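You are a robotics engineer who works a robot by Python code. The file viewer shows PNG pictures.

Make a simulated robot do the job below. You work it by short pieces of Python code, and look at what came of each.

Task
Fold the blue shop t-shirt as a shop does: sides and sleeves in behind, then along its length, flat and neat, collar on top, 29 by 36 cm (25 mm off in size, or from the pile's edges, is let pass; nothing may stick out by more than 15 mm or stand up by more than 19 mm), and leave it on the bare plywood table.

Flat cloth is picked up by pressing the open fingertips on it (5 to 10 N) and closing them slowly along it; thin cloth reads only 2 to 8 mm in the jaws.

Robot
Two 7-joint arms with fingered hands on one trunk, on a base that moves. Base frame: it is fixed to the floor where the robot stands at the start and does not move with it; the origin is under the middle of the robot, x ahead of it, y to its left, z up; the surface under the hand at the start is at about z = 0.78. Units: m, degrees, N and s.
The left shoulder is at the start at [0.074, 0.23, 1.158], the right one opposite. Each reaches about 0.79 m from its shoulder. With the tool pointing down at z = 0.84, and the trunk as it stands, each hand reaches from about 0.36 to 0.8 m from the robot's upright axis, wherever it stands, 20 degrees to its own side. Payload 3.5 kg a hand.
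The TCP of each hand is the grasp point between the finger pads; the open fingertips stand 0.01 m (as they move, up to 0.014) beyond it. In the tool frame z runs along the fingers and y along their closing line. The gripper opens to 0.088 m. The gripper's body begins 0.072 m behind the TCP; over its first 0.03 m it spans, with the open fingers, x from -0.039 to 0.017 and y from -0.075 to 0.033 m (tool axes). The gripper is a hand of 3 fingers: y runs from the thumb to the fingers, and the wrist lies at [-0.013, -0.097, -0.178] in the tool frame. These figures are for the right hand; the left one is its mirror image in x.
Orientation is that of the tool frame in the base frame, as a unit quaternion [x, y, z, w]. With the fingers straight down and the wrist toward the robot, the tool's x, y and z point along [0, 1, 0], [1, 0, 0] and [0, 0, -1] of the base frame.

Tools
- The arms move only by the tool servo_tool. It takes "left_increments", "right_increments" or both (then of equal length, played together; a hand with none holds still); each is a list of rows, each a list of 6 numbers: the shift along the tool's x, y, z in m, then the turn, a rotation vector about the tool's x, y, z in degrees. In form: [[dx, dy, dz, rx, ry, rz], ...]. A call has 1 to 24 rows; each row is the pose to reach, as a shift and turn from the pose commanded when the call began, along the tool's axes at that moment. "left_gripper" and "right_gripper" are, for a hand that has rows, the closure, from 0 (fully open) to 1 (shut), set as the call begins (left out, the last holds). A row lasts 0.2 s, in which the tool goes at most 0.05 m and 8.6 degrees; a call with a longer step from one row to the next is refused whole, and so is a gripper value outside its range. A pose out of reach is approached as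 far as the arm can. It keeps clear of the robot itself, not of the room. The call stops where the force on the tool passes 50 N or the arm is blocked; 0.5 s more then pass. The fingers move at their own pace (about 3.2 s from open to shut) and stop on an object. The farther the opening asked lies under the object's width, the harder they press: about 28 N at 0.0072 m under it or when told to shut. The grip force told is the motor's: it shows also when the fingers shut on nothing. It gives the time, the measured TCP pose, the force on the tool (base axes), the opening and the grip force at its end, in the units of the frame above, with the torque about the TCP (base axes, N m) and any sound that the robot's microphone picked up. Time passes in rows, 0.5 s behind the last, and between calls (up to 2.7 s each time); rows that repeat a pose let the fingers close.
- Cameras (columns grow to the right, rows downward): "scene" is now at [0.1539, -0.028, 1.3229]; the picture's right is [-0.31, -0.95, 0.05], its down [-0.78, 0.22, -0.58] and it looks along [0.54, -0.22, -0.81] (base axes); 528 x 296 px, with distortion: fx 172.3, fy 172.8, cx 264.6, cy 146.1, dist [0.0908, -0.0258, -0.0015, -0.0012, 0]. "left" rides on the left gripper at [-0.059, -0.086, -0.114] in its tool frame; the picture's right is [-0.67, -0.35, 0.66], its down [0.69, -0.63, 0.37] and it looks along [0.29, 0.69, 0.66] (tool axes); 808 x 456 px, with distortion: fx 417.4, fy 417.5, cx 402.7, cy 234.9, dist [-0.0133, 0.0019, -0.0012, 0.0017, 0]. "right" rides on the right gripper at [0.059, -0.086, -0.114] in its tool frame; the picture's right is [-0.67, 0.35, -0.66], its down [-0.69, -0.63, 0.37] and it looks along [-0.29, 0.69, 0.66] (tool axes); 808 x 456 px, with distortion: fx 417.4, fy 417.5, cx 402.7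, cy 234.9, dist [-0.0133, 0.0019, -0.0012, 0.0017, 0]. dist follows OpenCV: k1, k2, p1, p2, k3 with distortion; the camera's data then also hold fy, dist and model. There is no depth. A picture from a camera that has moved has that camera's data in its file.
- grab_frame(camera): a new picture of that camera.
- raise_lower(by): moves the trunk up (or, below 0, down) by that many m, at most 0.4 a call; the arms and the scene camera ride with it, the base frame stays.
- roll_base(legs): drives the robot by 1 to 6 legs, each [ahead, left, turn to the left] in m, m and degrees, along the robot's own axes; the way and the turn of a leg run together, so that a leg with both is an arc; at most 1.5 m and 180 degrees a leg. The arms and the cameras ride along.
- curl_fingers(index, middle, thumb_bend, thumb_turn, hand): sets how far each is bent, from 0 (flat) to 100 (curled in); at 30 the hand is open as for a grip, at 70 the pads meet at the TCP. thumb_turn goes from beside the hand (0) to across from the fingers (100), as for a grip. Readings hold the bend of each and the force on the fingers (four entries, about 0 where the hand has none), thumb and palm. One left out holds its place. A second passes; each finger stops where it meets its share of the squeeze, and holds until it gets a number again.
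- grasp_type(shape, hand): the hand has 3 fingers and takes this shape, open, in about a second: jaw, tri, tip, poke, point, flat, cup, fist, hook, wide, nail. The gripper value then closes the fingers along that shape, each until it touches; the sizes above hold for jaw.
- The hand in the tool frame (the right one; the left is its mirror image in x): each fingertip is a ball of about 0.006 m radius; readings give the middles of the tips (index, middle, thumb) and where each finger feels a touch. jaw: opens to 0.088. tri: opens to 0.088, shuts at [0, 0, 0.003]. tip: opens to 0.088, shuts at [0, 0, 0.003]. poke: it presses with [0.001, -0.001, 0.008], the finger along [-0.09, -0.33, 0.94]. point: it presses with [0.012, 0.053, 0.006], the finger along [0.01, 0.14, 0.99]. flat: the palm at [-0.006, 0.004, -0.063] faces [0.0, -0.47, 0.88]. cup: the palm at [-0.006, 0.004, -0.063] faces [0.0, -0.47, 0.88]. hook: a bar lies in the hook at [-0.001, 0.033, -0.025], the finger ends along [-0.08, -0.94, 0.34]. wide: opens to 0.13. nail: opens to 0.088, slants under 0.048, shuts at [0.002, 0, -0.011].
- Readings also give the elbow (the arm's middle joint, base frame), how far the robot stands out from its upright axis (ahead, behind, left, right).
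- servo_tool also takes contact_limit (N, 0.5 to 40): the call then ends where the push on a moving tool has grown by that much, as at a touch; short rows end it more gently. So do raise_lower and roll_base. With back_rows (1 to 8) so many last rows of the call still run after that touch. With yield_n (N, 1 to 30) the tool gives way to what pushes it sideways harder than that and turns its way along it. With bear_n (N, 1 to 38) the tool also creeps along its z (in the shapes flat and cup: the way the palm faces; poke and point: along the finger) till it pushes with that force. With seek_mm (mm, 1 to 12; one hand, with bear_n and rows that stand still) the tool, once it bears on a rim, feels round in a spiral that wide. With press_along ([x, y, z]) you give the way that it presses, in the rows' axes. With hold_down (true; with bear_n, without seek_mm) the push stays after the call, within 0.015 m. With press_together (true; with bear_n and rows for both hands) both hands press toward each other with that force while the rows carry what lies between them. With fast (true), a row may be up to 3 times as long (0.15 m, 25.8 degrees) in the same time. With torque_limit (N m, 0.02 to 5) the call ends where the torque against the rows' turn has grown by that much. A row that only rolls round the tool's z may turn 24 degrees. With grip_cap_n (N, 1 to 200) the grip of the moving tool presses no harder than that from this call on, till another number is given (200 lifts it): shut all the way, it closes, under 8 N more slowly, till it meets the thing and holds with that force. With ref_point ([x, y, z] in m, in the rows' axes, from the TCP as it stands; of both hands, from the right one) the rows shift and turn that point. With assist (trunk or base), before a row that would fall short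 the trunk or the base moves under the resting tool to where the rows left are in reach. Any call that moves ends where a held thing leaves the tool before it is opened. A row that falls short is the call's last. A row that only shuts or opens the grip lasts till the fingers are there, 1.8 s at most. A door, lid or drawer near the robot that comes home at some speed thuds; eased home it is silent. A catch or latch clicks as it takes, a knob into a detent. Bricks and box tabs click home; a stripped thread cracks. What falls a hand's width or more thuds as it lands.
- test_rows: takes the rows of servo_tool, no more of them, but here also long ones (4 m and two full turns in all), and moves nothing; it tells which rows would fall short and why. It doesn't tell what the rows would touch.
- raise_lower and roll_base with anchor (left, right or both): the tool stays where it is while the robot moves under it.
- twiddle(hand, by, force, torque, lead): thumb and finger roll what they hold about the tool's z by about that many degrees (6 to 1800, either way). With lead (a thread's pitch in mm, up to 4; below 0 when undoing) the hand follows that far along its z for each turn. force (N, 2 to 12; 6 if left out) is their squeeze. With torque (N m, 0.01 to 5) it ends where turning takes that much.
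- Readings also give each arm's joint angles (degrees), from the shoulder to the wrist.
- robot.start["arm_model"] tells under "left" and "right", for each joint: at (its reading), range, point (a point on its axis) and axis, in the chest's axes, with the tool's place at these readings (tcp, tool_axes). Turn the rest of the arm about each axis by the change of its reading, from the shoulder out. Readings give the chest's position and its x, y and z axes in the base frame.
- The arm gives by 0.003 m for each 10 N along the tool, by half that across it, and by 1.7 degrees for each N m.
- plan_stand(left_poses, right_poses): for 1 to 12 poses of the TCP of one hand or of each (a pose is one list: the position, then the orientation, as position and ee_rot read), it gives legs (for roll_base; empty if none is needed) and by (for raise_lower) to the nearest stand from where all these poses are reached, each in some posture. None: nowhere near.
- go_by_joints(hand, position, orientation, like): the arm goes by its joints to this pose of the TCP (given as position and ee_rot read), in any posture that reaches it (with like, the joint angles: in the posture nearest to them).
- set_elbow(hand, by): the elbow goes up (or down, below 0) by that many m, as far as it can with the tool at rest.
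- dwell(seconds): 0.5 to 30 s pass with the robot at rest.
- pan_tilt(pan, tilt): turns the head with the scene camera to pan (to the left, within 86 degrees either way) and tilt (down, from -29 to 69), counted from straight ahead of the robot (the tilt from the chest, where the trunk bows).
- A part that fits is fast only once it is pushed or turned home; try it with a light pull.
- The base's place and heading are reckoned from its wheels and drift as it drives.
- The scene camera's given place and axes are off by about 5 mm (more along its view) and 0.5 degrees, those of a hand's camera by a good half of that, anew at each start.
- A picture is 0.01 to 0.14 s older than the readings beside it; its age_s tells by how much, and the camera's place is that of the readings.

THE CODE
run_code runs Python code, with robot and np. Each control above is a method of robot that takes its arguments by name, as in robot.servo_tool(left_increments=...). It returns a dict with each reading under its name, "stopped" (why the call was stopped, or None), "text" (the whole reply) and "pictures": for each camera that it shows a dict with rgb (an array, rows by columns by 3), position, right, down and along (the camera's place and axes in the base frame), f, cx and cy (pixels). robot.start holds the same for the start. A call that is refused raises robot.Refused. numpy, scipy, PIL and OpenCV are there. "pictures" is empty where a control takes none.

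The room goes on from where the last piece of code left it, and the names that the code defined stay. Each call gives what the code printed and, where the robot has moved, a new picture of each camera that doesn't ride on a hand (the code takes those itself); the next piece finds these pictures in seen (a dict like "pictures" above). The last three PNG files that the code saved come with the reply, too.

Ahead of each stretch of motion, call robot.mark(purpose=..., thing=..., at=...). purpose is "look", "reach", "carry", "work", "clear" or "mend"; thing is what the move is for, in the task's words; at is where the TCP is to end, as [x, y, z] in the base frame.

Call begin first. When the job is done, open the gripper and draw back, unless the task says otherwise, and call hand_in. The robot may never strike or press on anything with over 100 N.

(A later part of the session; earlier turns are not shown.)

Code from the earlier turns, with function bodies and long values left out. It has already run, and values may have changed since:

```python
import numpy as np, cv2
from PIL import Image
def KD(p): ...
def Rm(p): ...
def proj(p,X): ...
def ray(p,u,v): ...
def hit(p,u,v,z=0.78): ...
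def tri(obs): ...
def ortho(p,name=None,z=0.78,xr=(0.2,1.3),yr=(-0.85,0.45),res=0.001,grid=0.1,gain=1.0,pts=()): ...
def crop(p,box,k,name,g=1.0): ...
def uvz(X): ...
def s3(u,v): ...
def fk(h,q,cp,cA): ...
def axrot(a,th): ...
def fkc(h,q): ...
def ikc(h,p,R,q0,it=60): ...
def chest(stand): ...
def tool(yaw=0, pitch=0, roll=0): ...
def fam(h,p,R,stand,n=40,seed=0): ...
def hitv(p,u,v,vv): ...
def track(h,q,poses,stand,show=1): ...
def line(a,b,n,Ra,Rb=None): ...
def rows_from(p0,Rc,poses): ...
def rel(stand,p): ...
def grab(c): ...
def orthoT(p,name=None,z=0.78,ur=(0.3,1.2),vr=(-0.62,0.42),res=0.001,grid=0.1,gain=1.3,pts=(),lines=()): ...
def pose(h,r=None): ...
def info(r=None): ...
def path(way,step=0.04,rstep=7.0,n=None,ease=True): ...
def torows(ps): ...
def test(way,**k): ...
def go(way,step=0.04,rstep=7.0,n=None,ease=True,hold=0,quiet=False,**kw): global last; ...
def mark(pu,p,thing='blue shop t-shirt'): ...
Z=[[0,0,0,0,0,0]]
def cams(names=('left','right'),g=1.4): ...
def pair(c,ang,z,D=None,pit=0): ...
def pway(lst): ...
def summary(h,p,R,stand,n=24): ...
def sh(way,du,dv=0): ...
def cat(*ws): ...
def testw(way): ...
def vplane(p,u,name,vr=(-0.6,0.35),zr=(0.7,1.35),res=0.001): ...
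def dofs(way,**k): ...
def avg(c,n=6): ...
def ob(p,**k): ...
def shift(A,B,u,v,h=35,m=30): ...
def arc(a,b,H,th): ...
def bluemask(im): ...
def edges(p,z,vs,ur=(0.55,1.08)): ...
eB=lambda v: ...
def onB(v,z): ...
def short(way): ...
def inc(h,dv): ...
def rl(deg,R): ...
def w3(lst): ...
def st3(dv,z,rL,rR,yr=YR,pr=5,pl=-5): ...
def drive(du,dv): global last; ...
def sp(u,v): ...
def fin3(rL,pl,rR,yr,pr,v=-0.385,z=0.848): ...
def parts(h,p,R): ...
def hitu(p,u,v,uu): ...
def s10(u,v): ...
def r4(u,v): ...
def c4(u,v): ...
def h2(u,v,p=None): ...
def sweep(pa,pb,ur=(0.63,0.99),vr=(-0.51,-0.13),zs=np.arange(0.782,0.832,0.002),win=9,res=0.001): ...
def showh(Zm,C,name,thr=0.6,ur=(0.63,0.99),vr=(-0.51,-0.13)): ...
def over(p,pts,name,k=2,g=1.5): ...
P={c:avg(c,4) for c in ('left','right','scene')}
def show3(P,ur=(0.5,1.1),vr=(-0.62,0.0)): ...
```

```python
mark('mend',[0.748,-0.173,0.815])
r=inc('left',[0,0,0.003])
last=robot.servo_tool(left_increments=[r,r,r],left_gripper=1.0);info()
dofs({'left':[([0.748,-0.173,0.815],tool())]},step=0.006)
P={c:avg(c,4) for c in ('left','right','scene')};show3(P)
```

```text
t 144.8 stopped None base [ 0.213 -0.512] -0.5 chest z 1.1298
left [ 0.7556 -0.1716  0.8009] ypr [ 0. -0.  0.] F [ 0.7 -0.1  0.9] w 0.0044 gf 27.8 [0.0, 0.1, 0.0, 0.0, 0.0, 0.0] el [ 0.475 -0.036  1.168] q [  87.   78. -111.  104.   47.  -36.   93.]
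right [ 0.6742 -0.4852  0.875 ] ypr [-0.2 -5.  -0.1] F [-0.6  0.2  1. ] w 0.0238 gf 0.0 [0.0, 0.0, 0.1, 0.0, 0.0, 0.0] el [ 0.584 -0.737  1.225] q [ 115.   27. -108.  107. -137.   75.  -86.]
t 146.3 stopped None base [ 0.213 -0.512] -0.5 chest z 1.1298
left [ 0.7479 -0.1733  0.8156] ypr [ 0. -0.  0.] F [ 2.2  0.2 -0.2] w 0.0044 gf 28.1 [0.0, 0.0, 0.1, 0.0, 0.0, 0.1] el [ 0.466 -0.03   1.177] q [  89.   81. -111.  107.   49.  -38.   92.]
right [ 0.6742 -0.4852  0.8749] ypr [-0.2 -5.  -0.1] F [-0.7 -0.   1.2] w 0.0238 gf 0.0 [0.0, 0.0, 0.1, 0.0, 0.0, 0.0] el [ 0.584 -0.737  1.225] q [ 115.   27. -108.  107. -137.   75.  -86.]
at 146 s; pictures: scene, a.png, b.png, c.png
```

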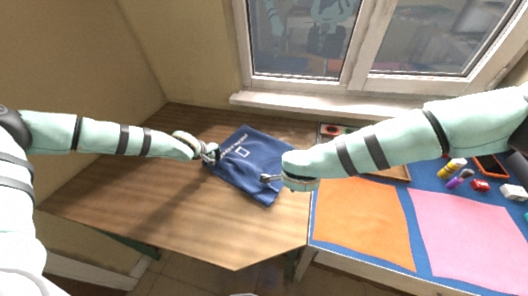

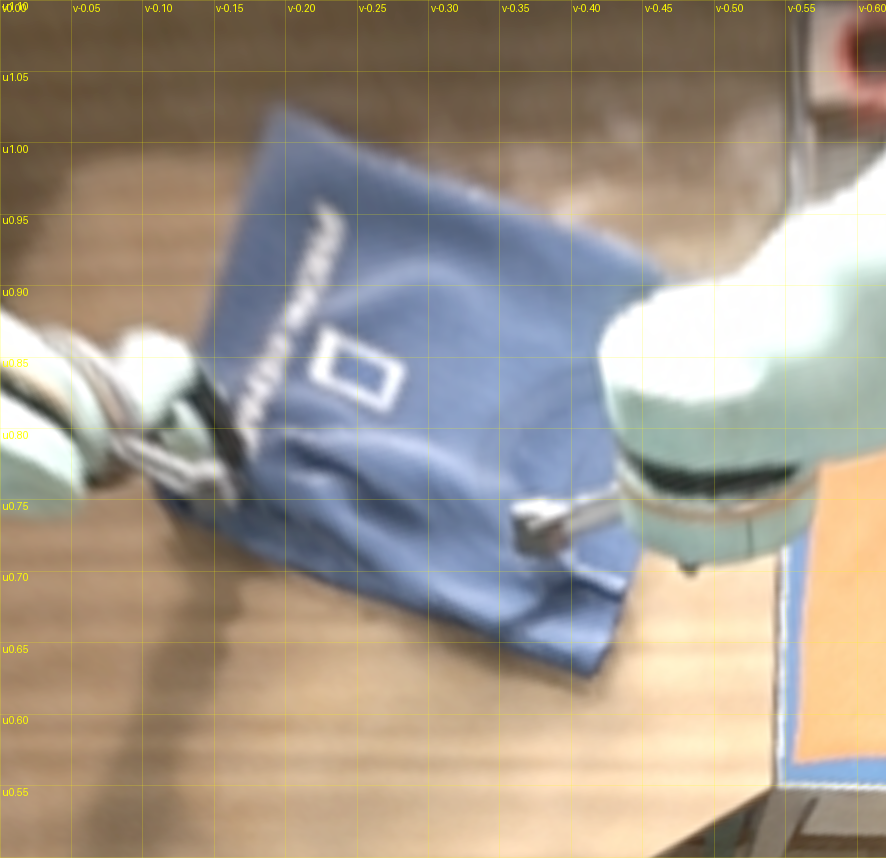

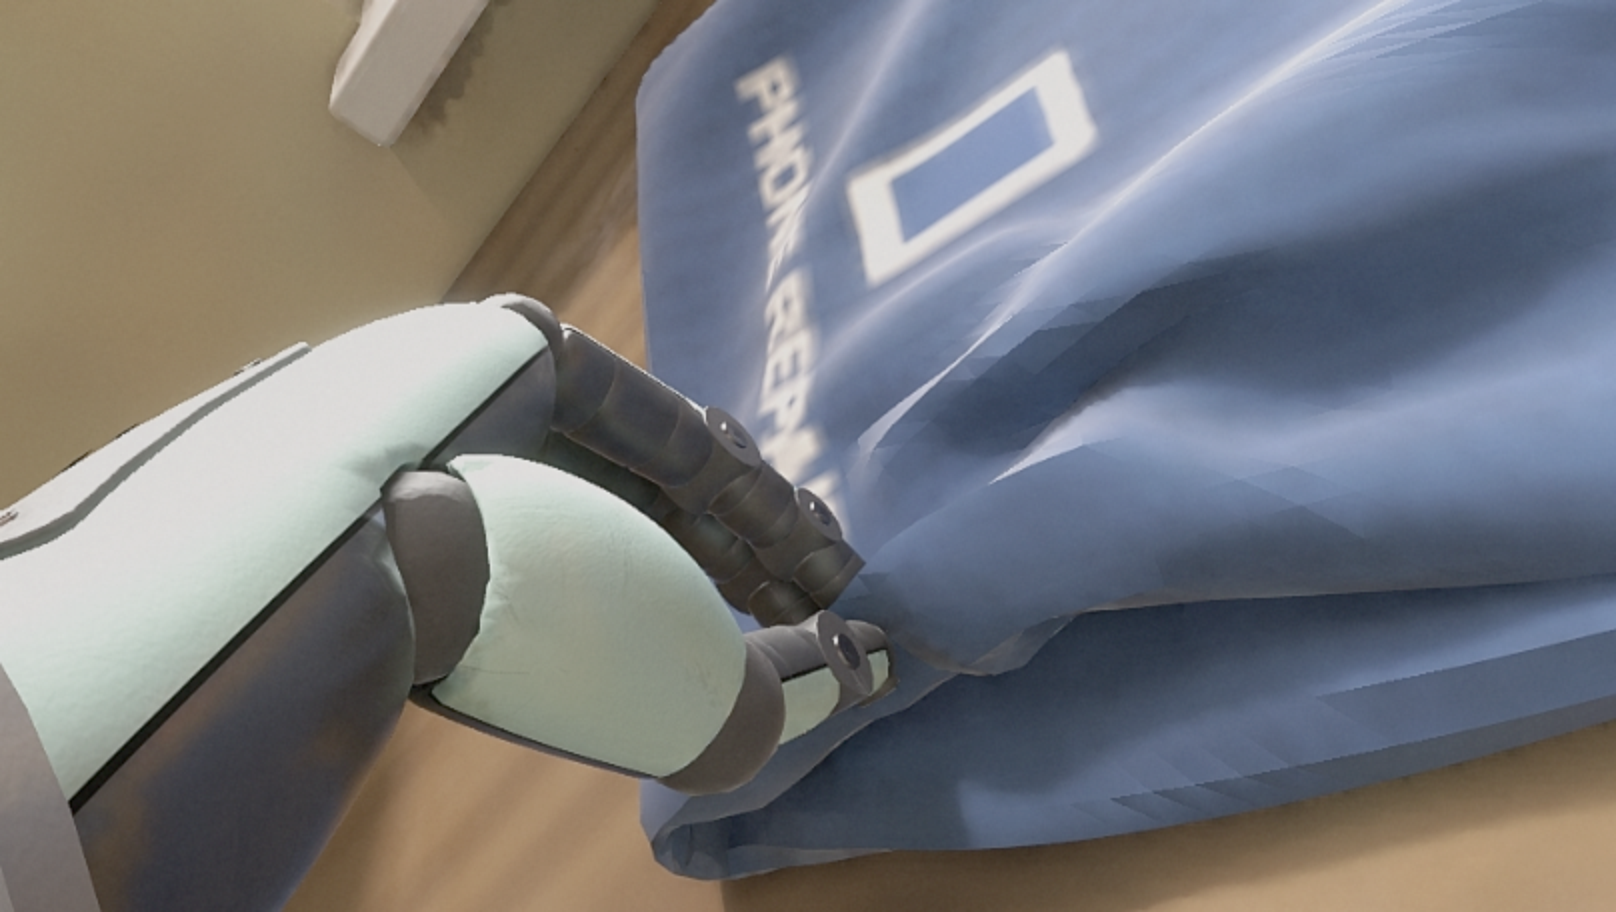

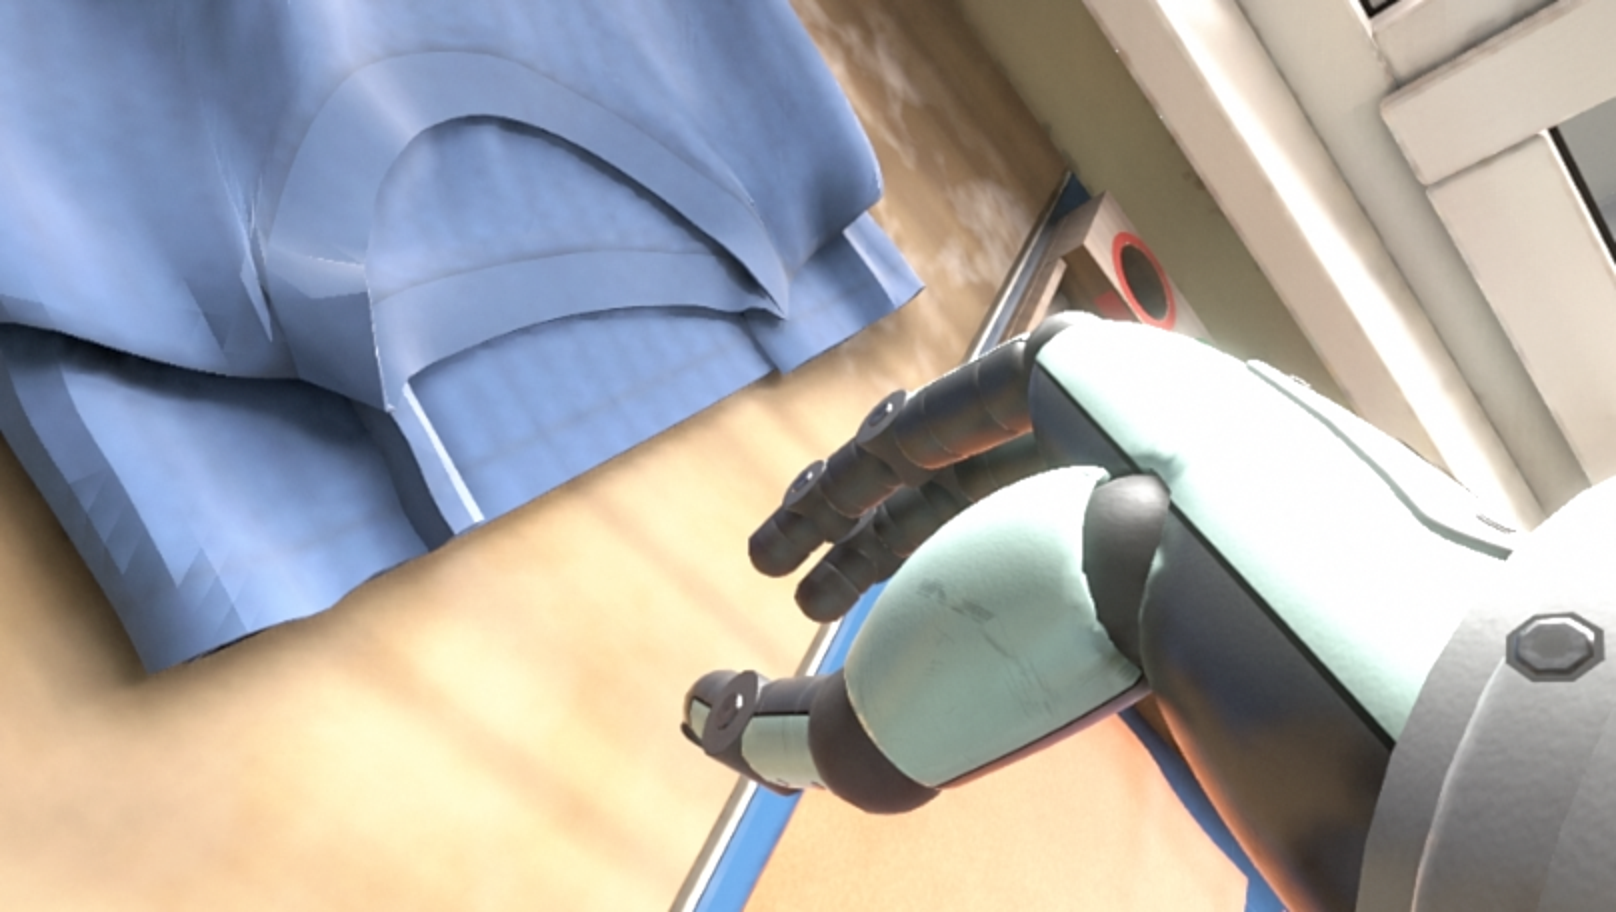

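```python
for yaw in (0,-10,-20):
  for pit in (0,5,-8):
    w={'right':[([0.655,-0.37,0.85],tool(yaw,pit)),([0.668,-0.345,0.802],tool(yaw,pit)),([0.65,-0.36,0.82],tool(yaw,pit))]}
    print(yaw,pit,short(w))
```

```text
0 0 every row is in reach
0 5 every row is in reach
0 -8 every row is in reach
-10 0 every row is in reach
-10 5 every row is in reach
-10 -8 every row is in reach
-20 0 every row is in reach
-20 5 right hand would fall short: row 2 (row 2: the arm would meet the robot's body; short by 0.019 m and 0.0 degrees
-20 -8 every row is in reach
at 146 s; pictures: scene
```

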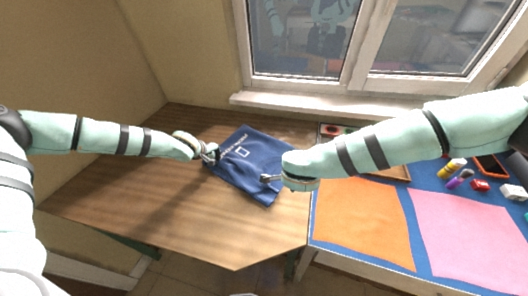

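```python
mark('mend',[0.726,-0.176,0.813])
dofs({'left':[([0.726,-0.176,0.813],tool(-8))],'right':[([0.645,-0.365,0.845],tool(-10,0))]},step=0.022)
P={c:avg(c,4) for c in ('left','right','scene')};show3(P)
```

```text
t 148.4 stopped None base [ 0.213 -0.512] -0.5 chest z 1.1307
left [ 0.7265 -0.176   0.8123] ypr [-8.2  0.1  0.2] F [ 1.9 -0.   0.4] w 0.0044 gf 28.0 [0.1, 0.0, 0.0, 0.1, 0.0, 0.1] el [ 0.452 -0.022  1.179] q [  88.   84. -111.  110.   44.  -32.   85.]
right [ 0.6455 -0.3651  0.8453] ypr [-10.   -0.1   0.2] F [-0.2 -0.3 -0.1] w 0.0238 gf 0.1 [0.1, 0.1, 0.0, 0.1, 0.0, 0.1] el [ 0.557 -0.605  1.18 ] q [ 115.    0. -105.   84. -137.   87.  -80.]
at 149 s; pictures: scene, a.png, b.png, c.png
```

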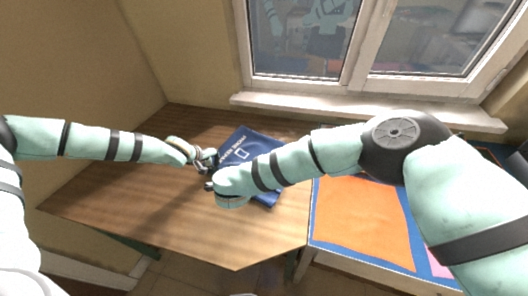

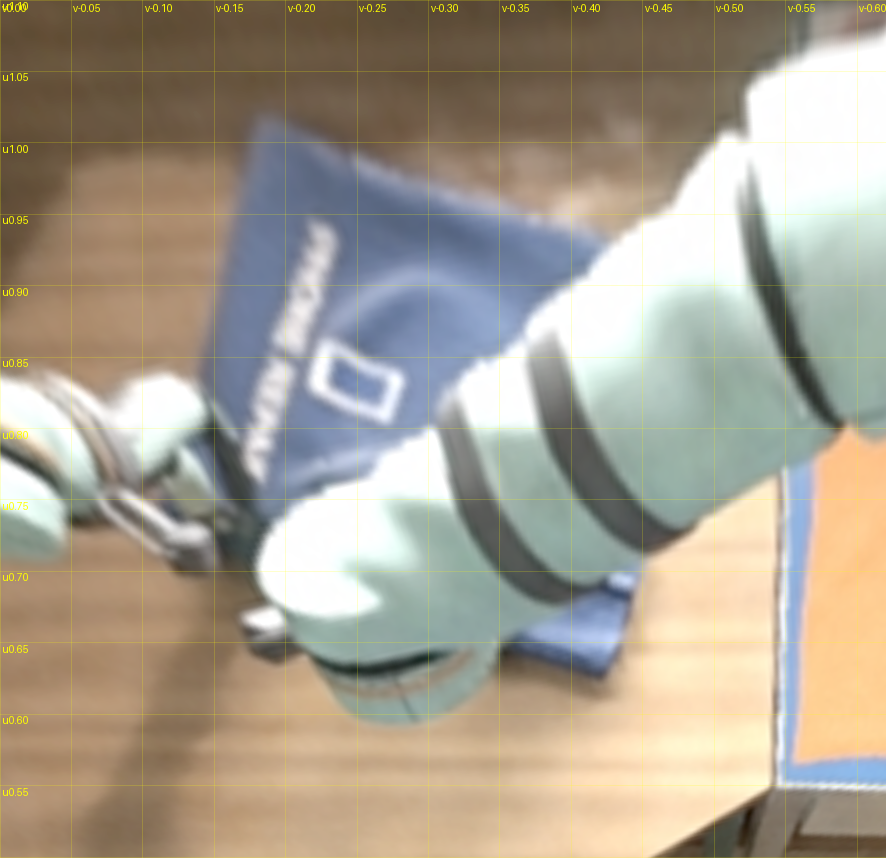

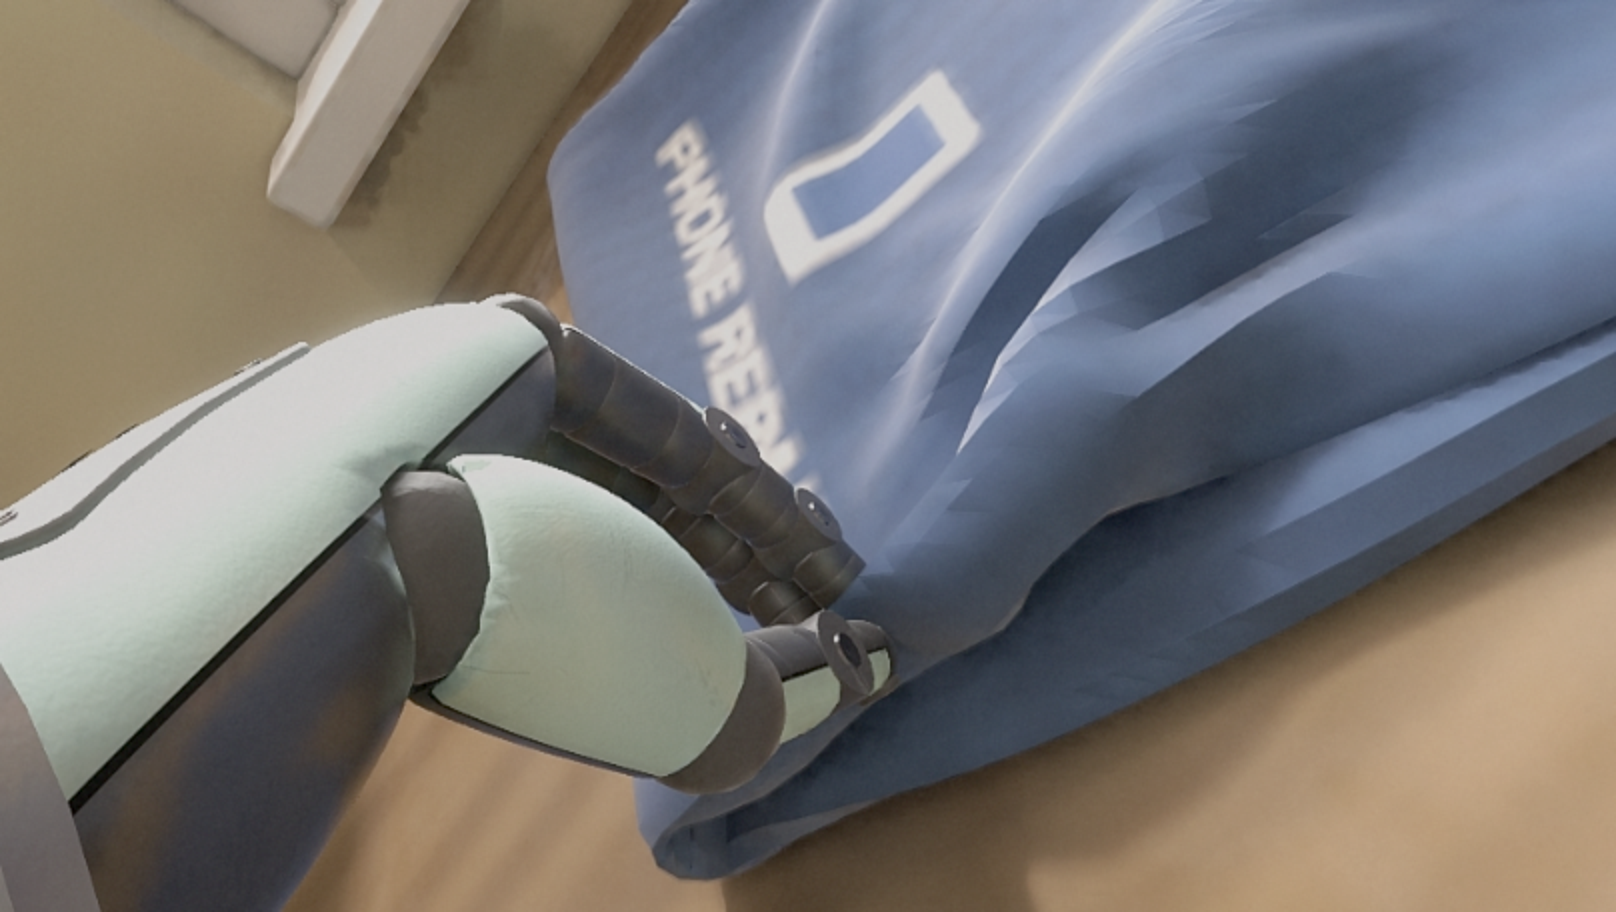

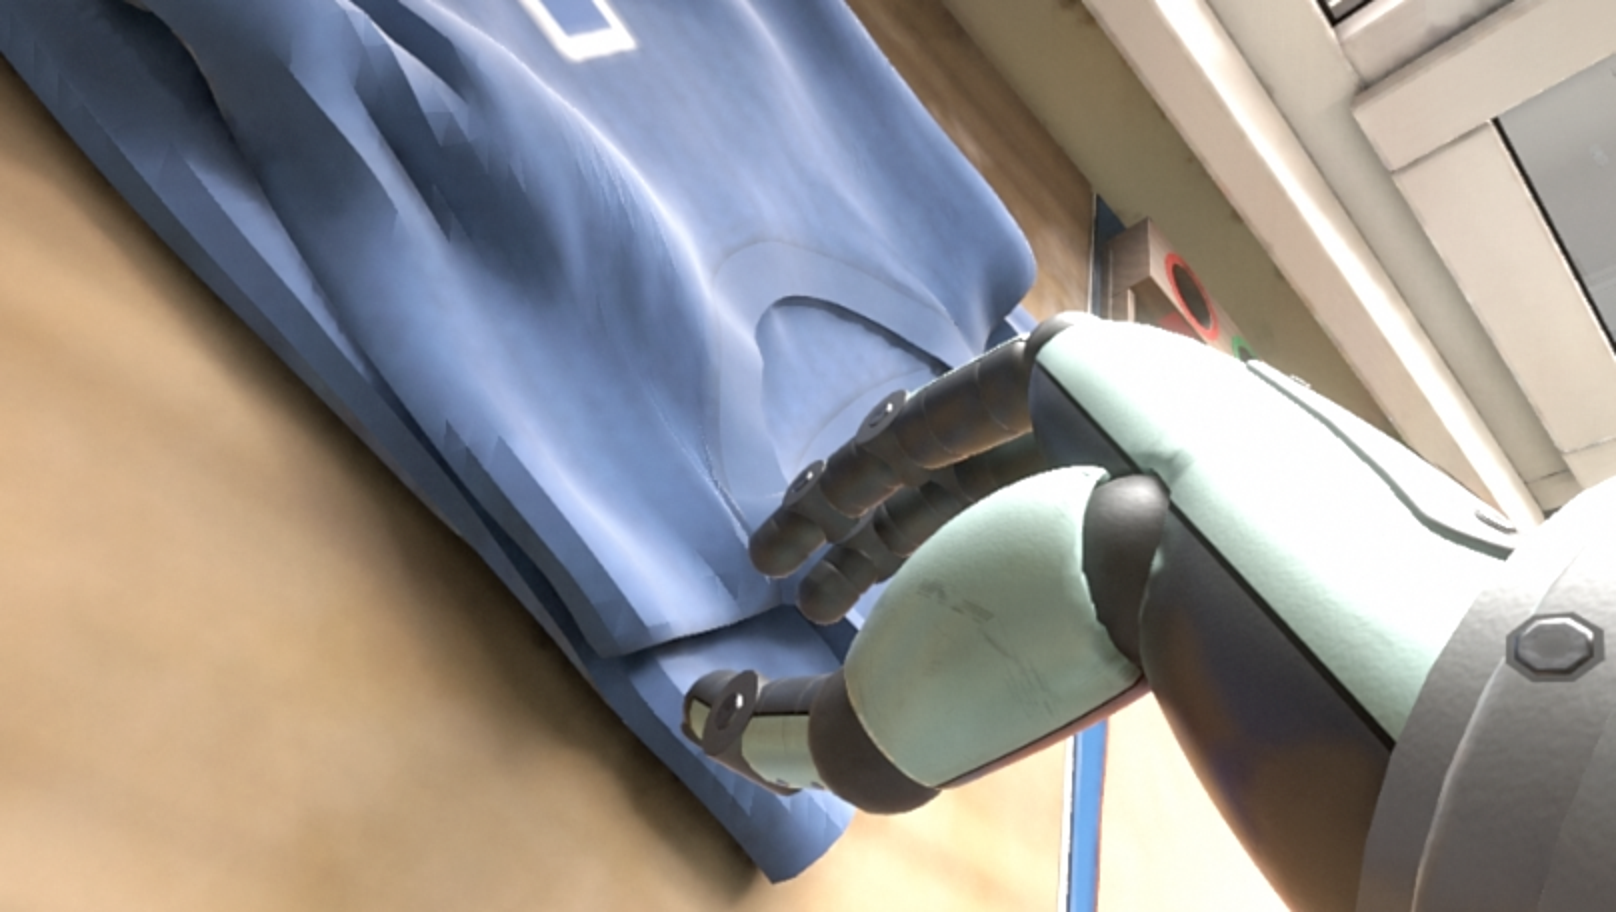

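```python
pr=P['right'];pl=P['left']
for z in (0.792,0.797,0.802):
    print(z,[uvz(hit(pr,x/2,y/2,z)) for x,y in [(605,655),(780,603),(470,495),(350,340),(240,150)]])
print('bottom',[uvz(hit(pr,x/2,y/2,0.784)) for x,y in [(778,882),(600,692),(470,545),(200,280),(0,60)]])
print('bottomL',[uvz(hit(pl,x/2,y/2,0.785)) for x,y in [(690,878),(900,795),(1200,680),(1610,440)]])
print('topL',[uvz(hit(pl,x/2,y/2,0.80)) for x,y in [(1020,620),(1110,515),(1250,470),(1610,320)]])
orthoT(pr,'a.png',z=0.797,ur=(0.58,1.0),vr=(-0.52,-0.12),res=0.0005,grid=0.05,gain=1.3)
Zm,C=sweep(pl,pr,ur=(0.63,0.99),vr=(-0.51,-0.13));showh(Zm,C,'b.png',thr=0.5)
print(last['text'][-900:])
```

```text
0.792 [array([ 0.649, -0.357,  0.792]), array([ 0.687, -0.397,  0.792]), array([ 0.665, -0.314,  0.792]), array([ 0.68 , -0.277,  0.792]), array([ 0.704, -0.237,  0.792])]
0.797 [array([ 0.646, -0.355,  0.797]), array([ 0.683, -0.394,  0.797]), array([ 0.662, -0.313,  0.797]), array([ 0.677, -0.277,  0.797]), array([ 0.7  , -0.239,  0.797])]
0.802 [array([ 0.644, -0.353,  0.802]), array([ 0.68 , -0.391,  0.802]), array([ 0.659, -0.312,  0.802]), array([ 0.674, -0.277,  0.802]), array([ 0.696, -0.241,  0.802])]
bottom [array([ 0.624, -0.424,  0.784]), array([ 0.644, -0.362,  0.784]), array([ 0.659, -0.321,  0.784]), array([ 0.677, -0.248,  0.784]), array([ 0.693, -0.199,  0.784])]
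bottomL [array([ 0.733, -0.097,  0.785]), array([ 0.709, -0.153,  0.785]), array([ 0.684, -0.209,  0.785]), array([ 0.668, -0.269,  0.785])]
topL [array([ 0.707, -0.197,  0.8  ]), array([ 0.707, -0.22 ,  0.8  ]), array([ 0.695, -0.238,  0.8  ]), array([ 0.674, -0.277,  0.8  ])]
7, 0.8453]
right_ee_rot: [0.857, 0.515, 0.001, -0.002]
right_ft_force: [-0.3, -0.2, -0.1]
right_wrist_torque: [0.06, 0.01, 0.06]
right_grip_width: 0.0238
right_finger_force: 0.1
right_shape: jaw
right_bend: [60.0, 60.0, 58.0, 100.0]
right_finger forces: [0.1, 0.1, 0.0, 0.1, 0.0, 0.1]
right_fingertips: [[0.0053, 0.0175, 0.0031], [-0.0089, 0.0175, 0.003], [0.0001, -0.018, 0.0025]]
right_joint angles: [115.1, 0.0, -105.1, 84.0, -136.7, 87.4, -79.5]
right_elbow: [0.343, -0.748, 1.18]
left joints allow a turn about the tool's z of: [30.0, -80.0]
right joints allow a turn about the tool's z of: [0.0, -80.0]
trunk travel left (down, up): [-0.208, 0.246]
robot x, y, heading: [0.044, -0.5524, -18.5]
stands out: [0.55, 0.26, 0.57, 0.31]
chest position: [0.0671, -0.559, 1.1307]
chest axes: [[0.9346, -0.3159, -0.1634], [0.3198, 0.9475, -0.002], [0.1554, -0.0504, 0.9866]]
head pan, tilt: [15.0, 36.0]
at 149 s; pictures: a.png, b.png
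```

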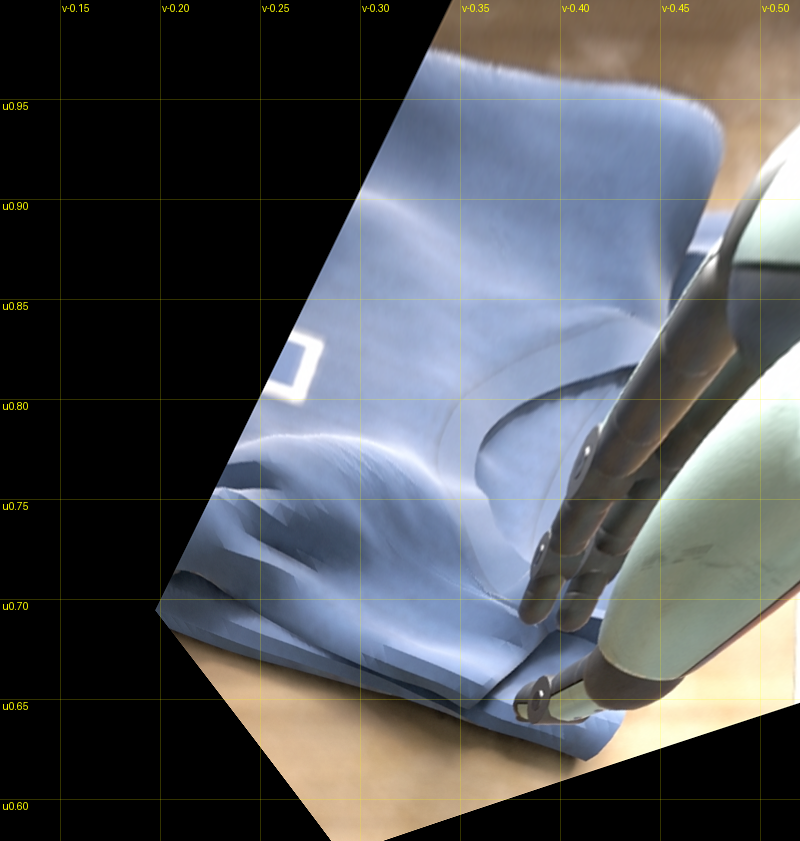

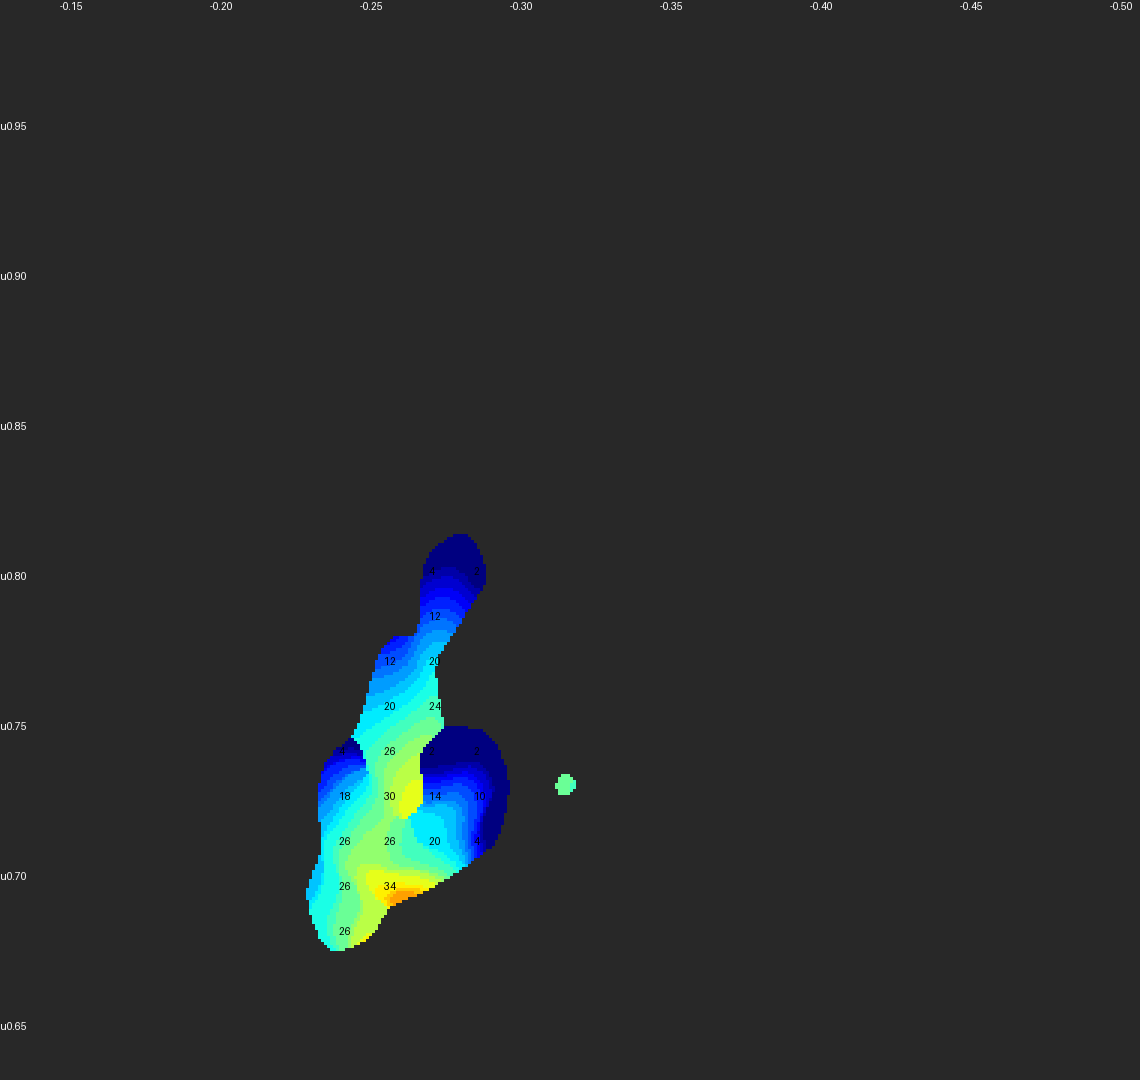

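```python
mark('mend',[0.660,-0.341,0.802])
R=tool(-10,0)
dofs({'right':[([0.657,-0.344,0.822],R),([0.660,-0.341,0.802],R)]},step=0.014)
P0={c:avg(c,3) for c in ('right',)}
Image.fromarray((255*(P0['right']['rgb']/255.)**(1/1.3)).astype(np.uint8)).resize((1616,912),Image.BICUBIC).save('a.png')
```

```text
t 150.6 stopped None base [ 0.213 -0.512] -0.5 chest z 1.1306
left [ 0.7258 -0.1757  0.8125] ypr [-8.1  0.3 -0. ] F [ 1.3 -0.   1.9] w 0.0044 gf 28.0 [0.1, 0.0, 0.1, 0.1, 0.0, 0.0] el [ 0.452 -0.021  1.179] q [  88.   84. -111.  110.   44.  -32.   85.]
right [ 0.6602 -0.3408  0.8023] ypr [-10.2   0.1  -0.1] F [-0.8 -0.2  0.7] w 0.0238 gf 0.0 [0.0, 0.0, 0.1, 0.0, 0.1, 0.1] el [ 0.552 -0.595  1.111] q [ 103.   -6. -101.   70. -148.   92.  -89.]
at 151 s; pictures: scene, a.png
```

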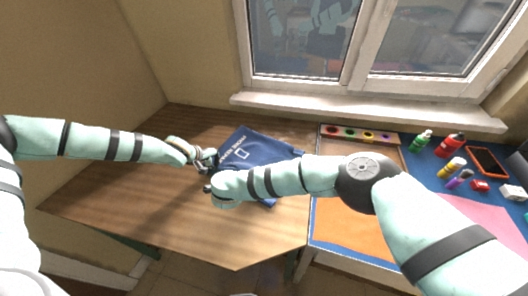

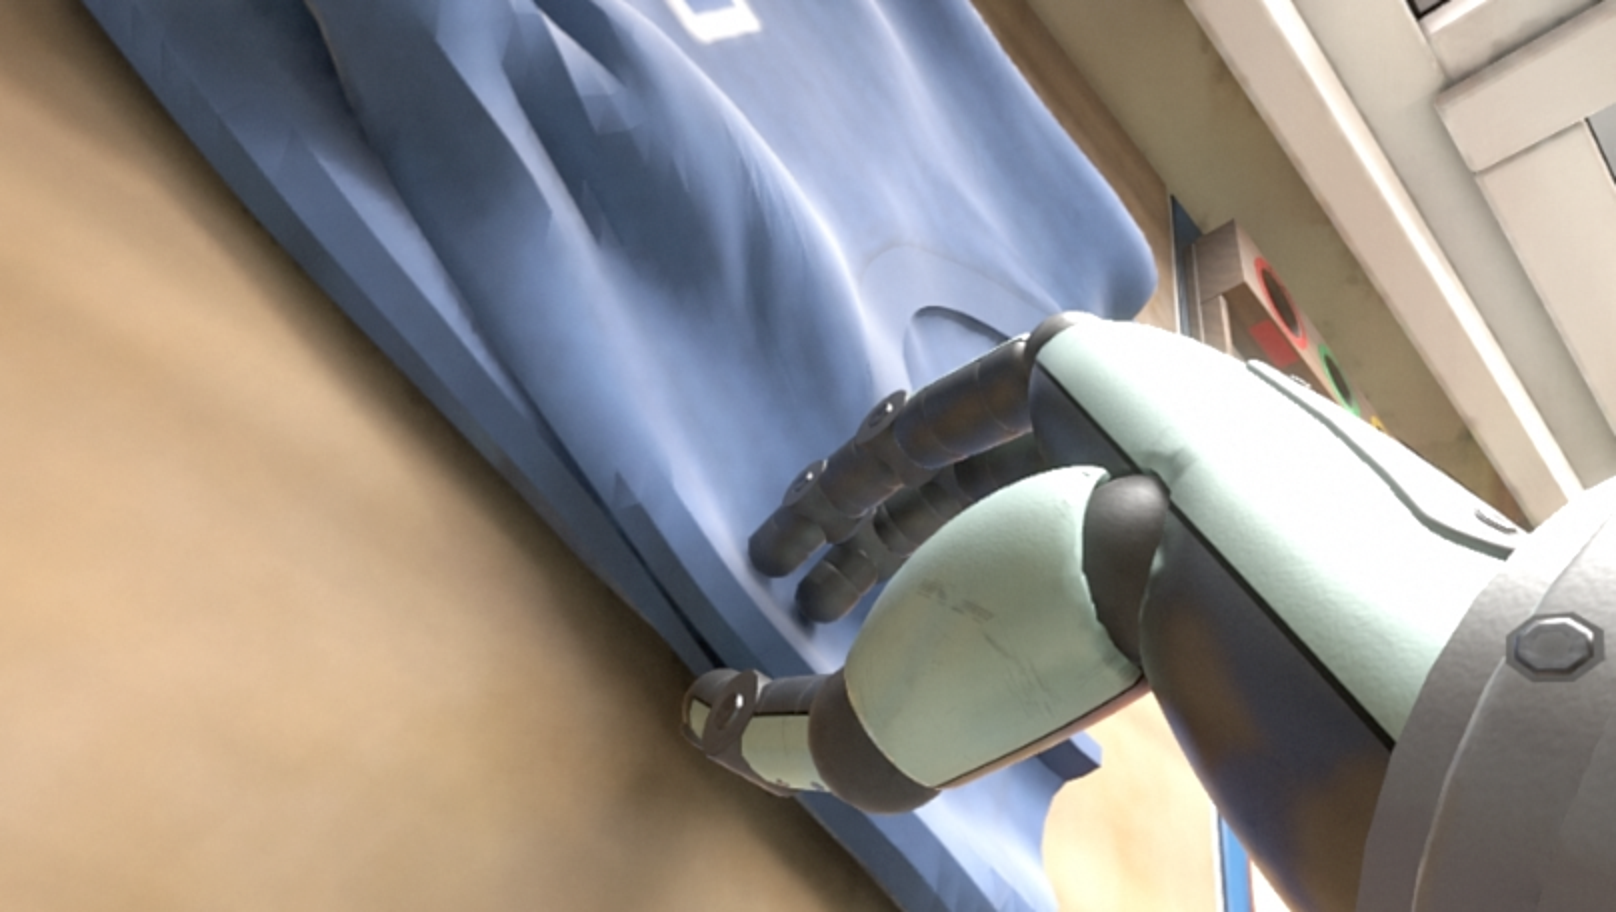

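```python
mark('mend',[0.650,-0.352,0.816])
last=robot.servo_tool(right_increments=Z,right_gripper=1.0);info()
R=tool(-10,0)
dofs({'right':[([0.657,-0.342,0.814],R),([0.650,-0.352,0.817],R)]},step=0.007)
P={c:avg(c,4) for c in ('left','right','scene')};show3(P)
```

```text
t 152.7 stopped None base [ 0.213 -0.512] -0.5 chest z 1.1306
left [ 0.7257 -0.1756  0.8125] ypr [-8.1  0.3 -0. ] F [1.1 0.1 1.9] w 0.0044 gf 27.9 [0.1, 0.0, 0.0, 0.1, 0.0, 0.0] el [ 0.452 -0.021  1.179] q [  88.   84. -111.  110.   44.  -32.   85.]
right [ 0.6602 -0.3408  0.802 ] ypr [-10.2   0.1  -0.1] F [-0.6 -0.2  0.8] w 0.0 gf 28.4 [0.0, 0.1, 0.0, 0.1, 0.0, 0.0] el [ 0.552 -0.595  1.111] q [ 103.   -6. -101.   70. -148.   92.  -89.]
t 154.3 stopped None base [ 0.213 -0.512] -0.5 chest z 1.1306
left [ 0.7257 -0.1757  0.8125] ypr [-8.1  0.3 -0. ] F [0.9 0.1 1.8] w 0.0044 gf 28.5 [0.1, 0.1, 0.0, 0.1, 0.0, 0.0] el [ 0.451 -0.022  1.179] q [  88.   84. -111.  110.   44.  -32.   85.]
right [ 0.6499 -0.352   0.8169] ypr [-10.2   0.1  -0.1] F [ 1.  -0.2 -0.4] w 0.0 gf 28.0 [0.0, 0.0, 0.1, 0.1, 0.1, 0.0] el [ 0.559 -0.605  1.128] q [ 105.   -3. -101.   77. -148.   94.  -87.]
at 154 s; pictures: scene, a.png, b.png, c.png
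```

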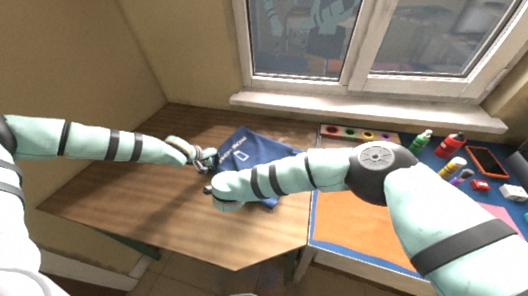

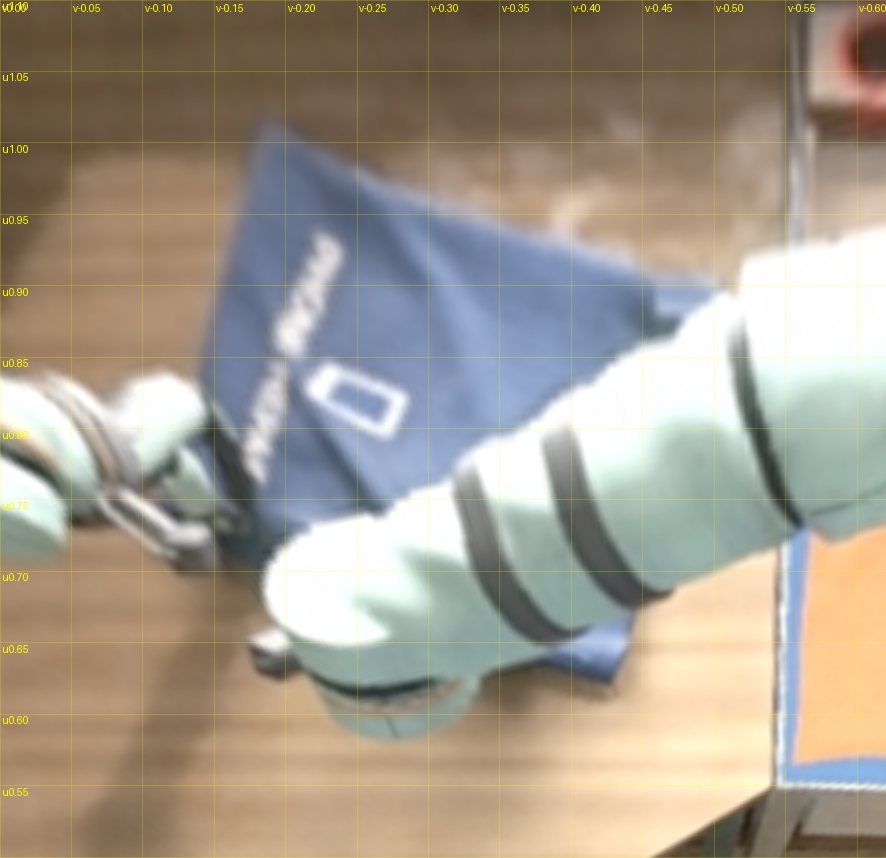

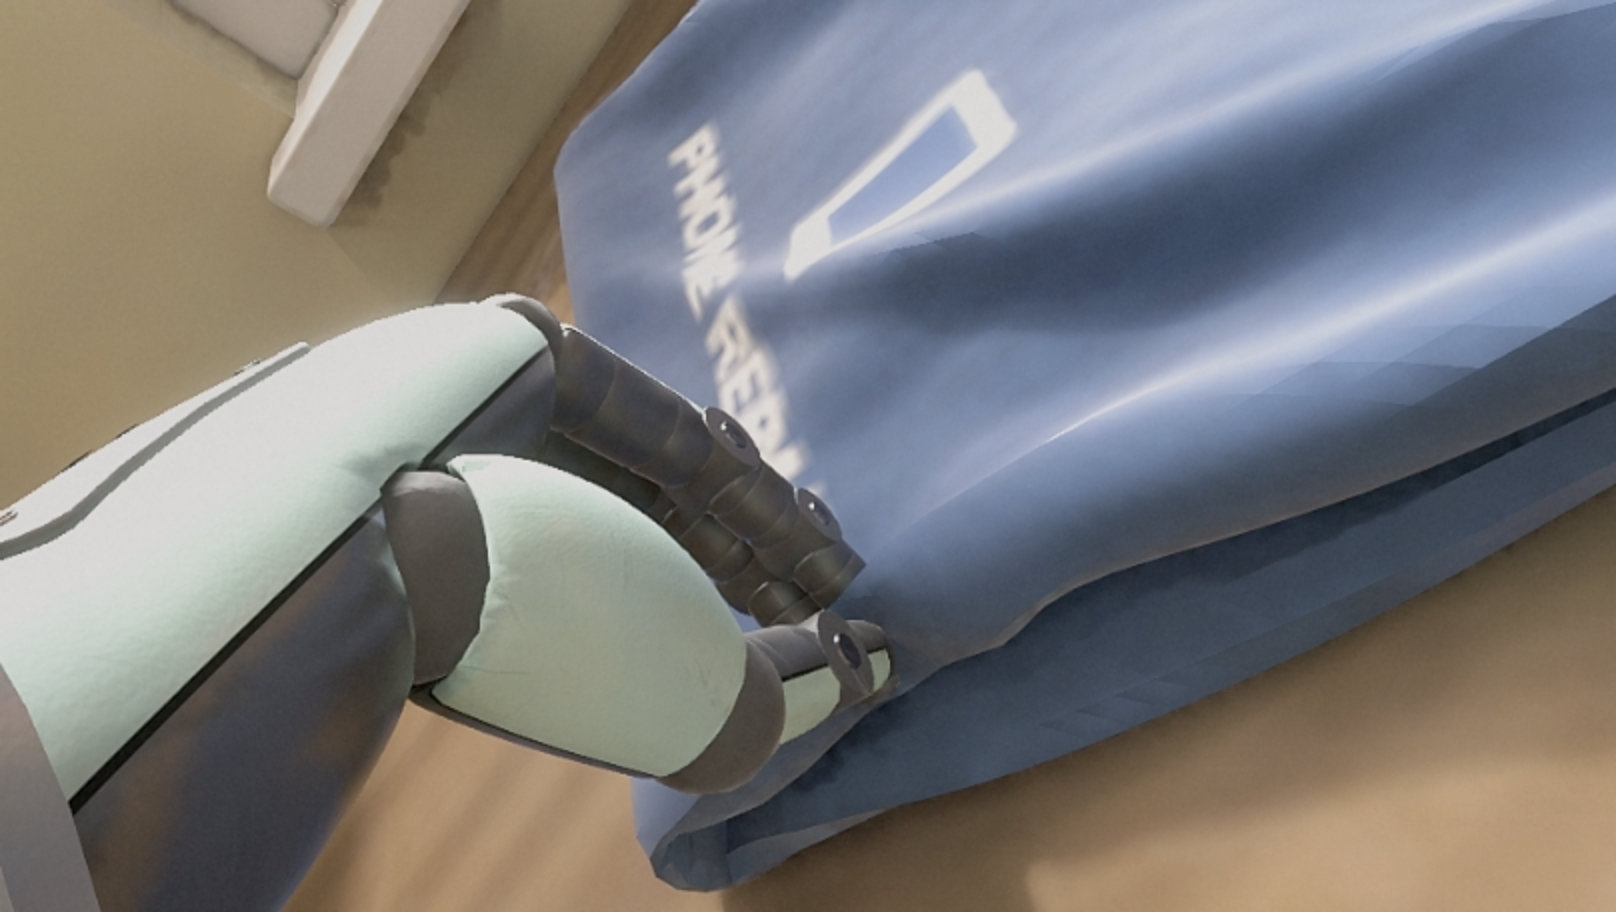

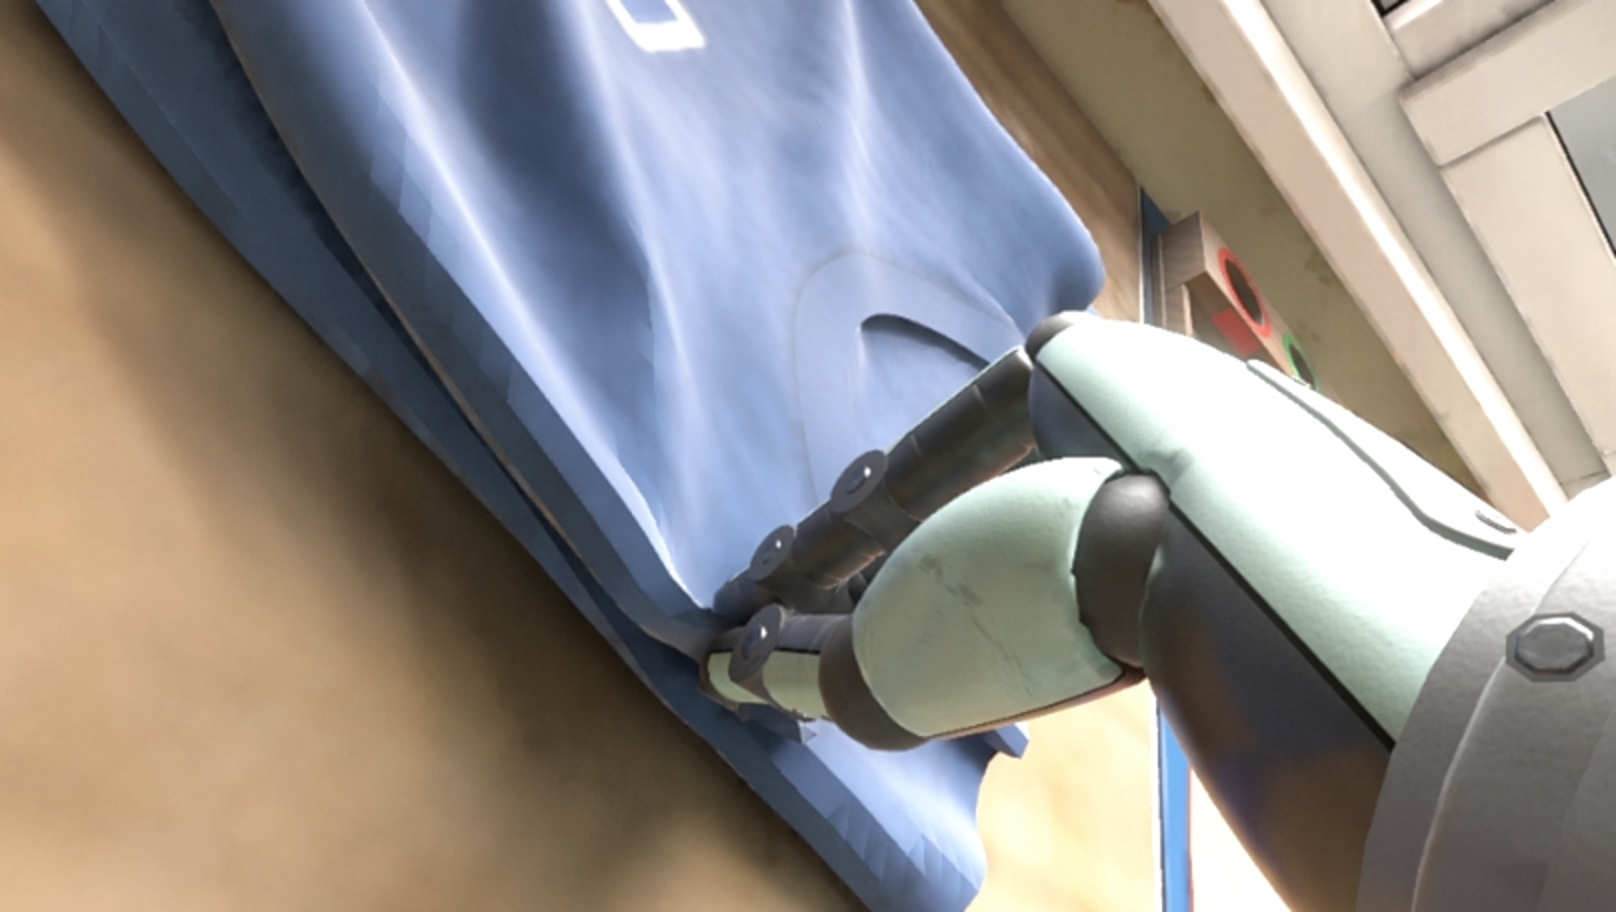

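```python
pr=P['right'];pl=P['left']
print('bottom',[uvz(hit(pr,x/2,y/2,0.784)) for x,y in [(865,910),(720,755),(560,585),(370,385),(200,200),(40,0)]])
print('hem',[uvz(hit(pr,x/2,y/2,0.786)) for x,y in [(985,880),(980,790),(1025,752)]])
print('top',[uvz(hit(pr,x/2,y/2,0.803)) for x,y in [(640,630),(480,440),(300,170),(215,0),(805,742)]])
print('bottomL',[uvz(hit(pl,x/2,y/2,0.785)) for x,y in [(690,890),(900,808),(1200,700),(1610,475)]])
print('topL',[uvz(hit(pl,x/2,y/2,0.803)) for x,y in [(1000,645),(1110,572),(1350,490),(1610,390)]])
a=orthoT(pr,'a.png',z=0.797,ur=(0.58,1.0),vr=(-0.52,-0.12),res=0.0005,grid=0.05,gain=1.3)
```

```text
bottom [array([ 0.623, -0.415,  0.784]), array([ 0.638, -0.368,  0.784]), array([ 0.652, -0.321,  0.784]), array([ 0.666, -0.273,  0.784]), array([ 0.678, -0.234,  0.784]), array([ 0.693, -0.197,  0.784])]
hem [array([ 0.642, -0.451,  0.786]), array([ 0.663, -0.446,  0.786]), array([ 0.681, -0.463,  0.786])]
top [array([ 0.643, -0.333,  0.803]), array([ 0.657, -0.292,  0.803]), array([ 0.681, -0.245,  0.803]), array([ 0.7  , -0.218,  0.803]), array([ 0.641, -0.374,  0.803])]
bottomL [array([ 0.731, -0.096,  0.785]), array([ 0.707, -0.152,  0.785]), array([ 0.682, -0.206,  0.785]), array([ 0.665, -0.265,  0.785])]
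topL [array([ 0.705, -0.192,  0.803]), array([ 0.699, -0.213,  0.803]), array([ 0.681, -0.243,  0.803]), array([ 0.667, -0.268,  0.803])]
at 154 s; pictures: a.png
```

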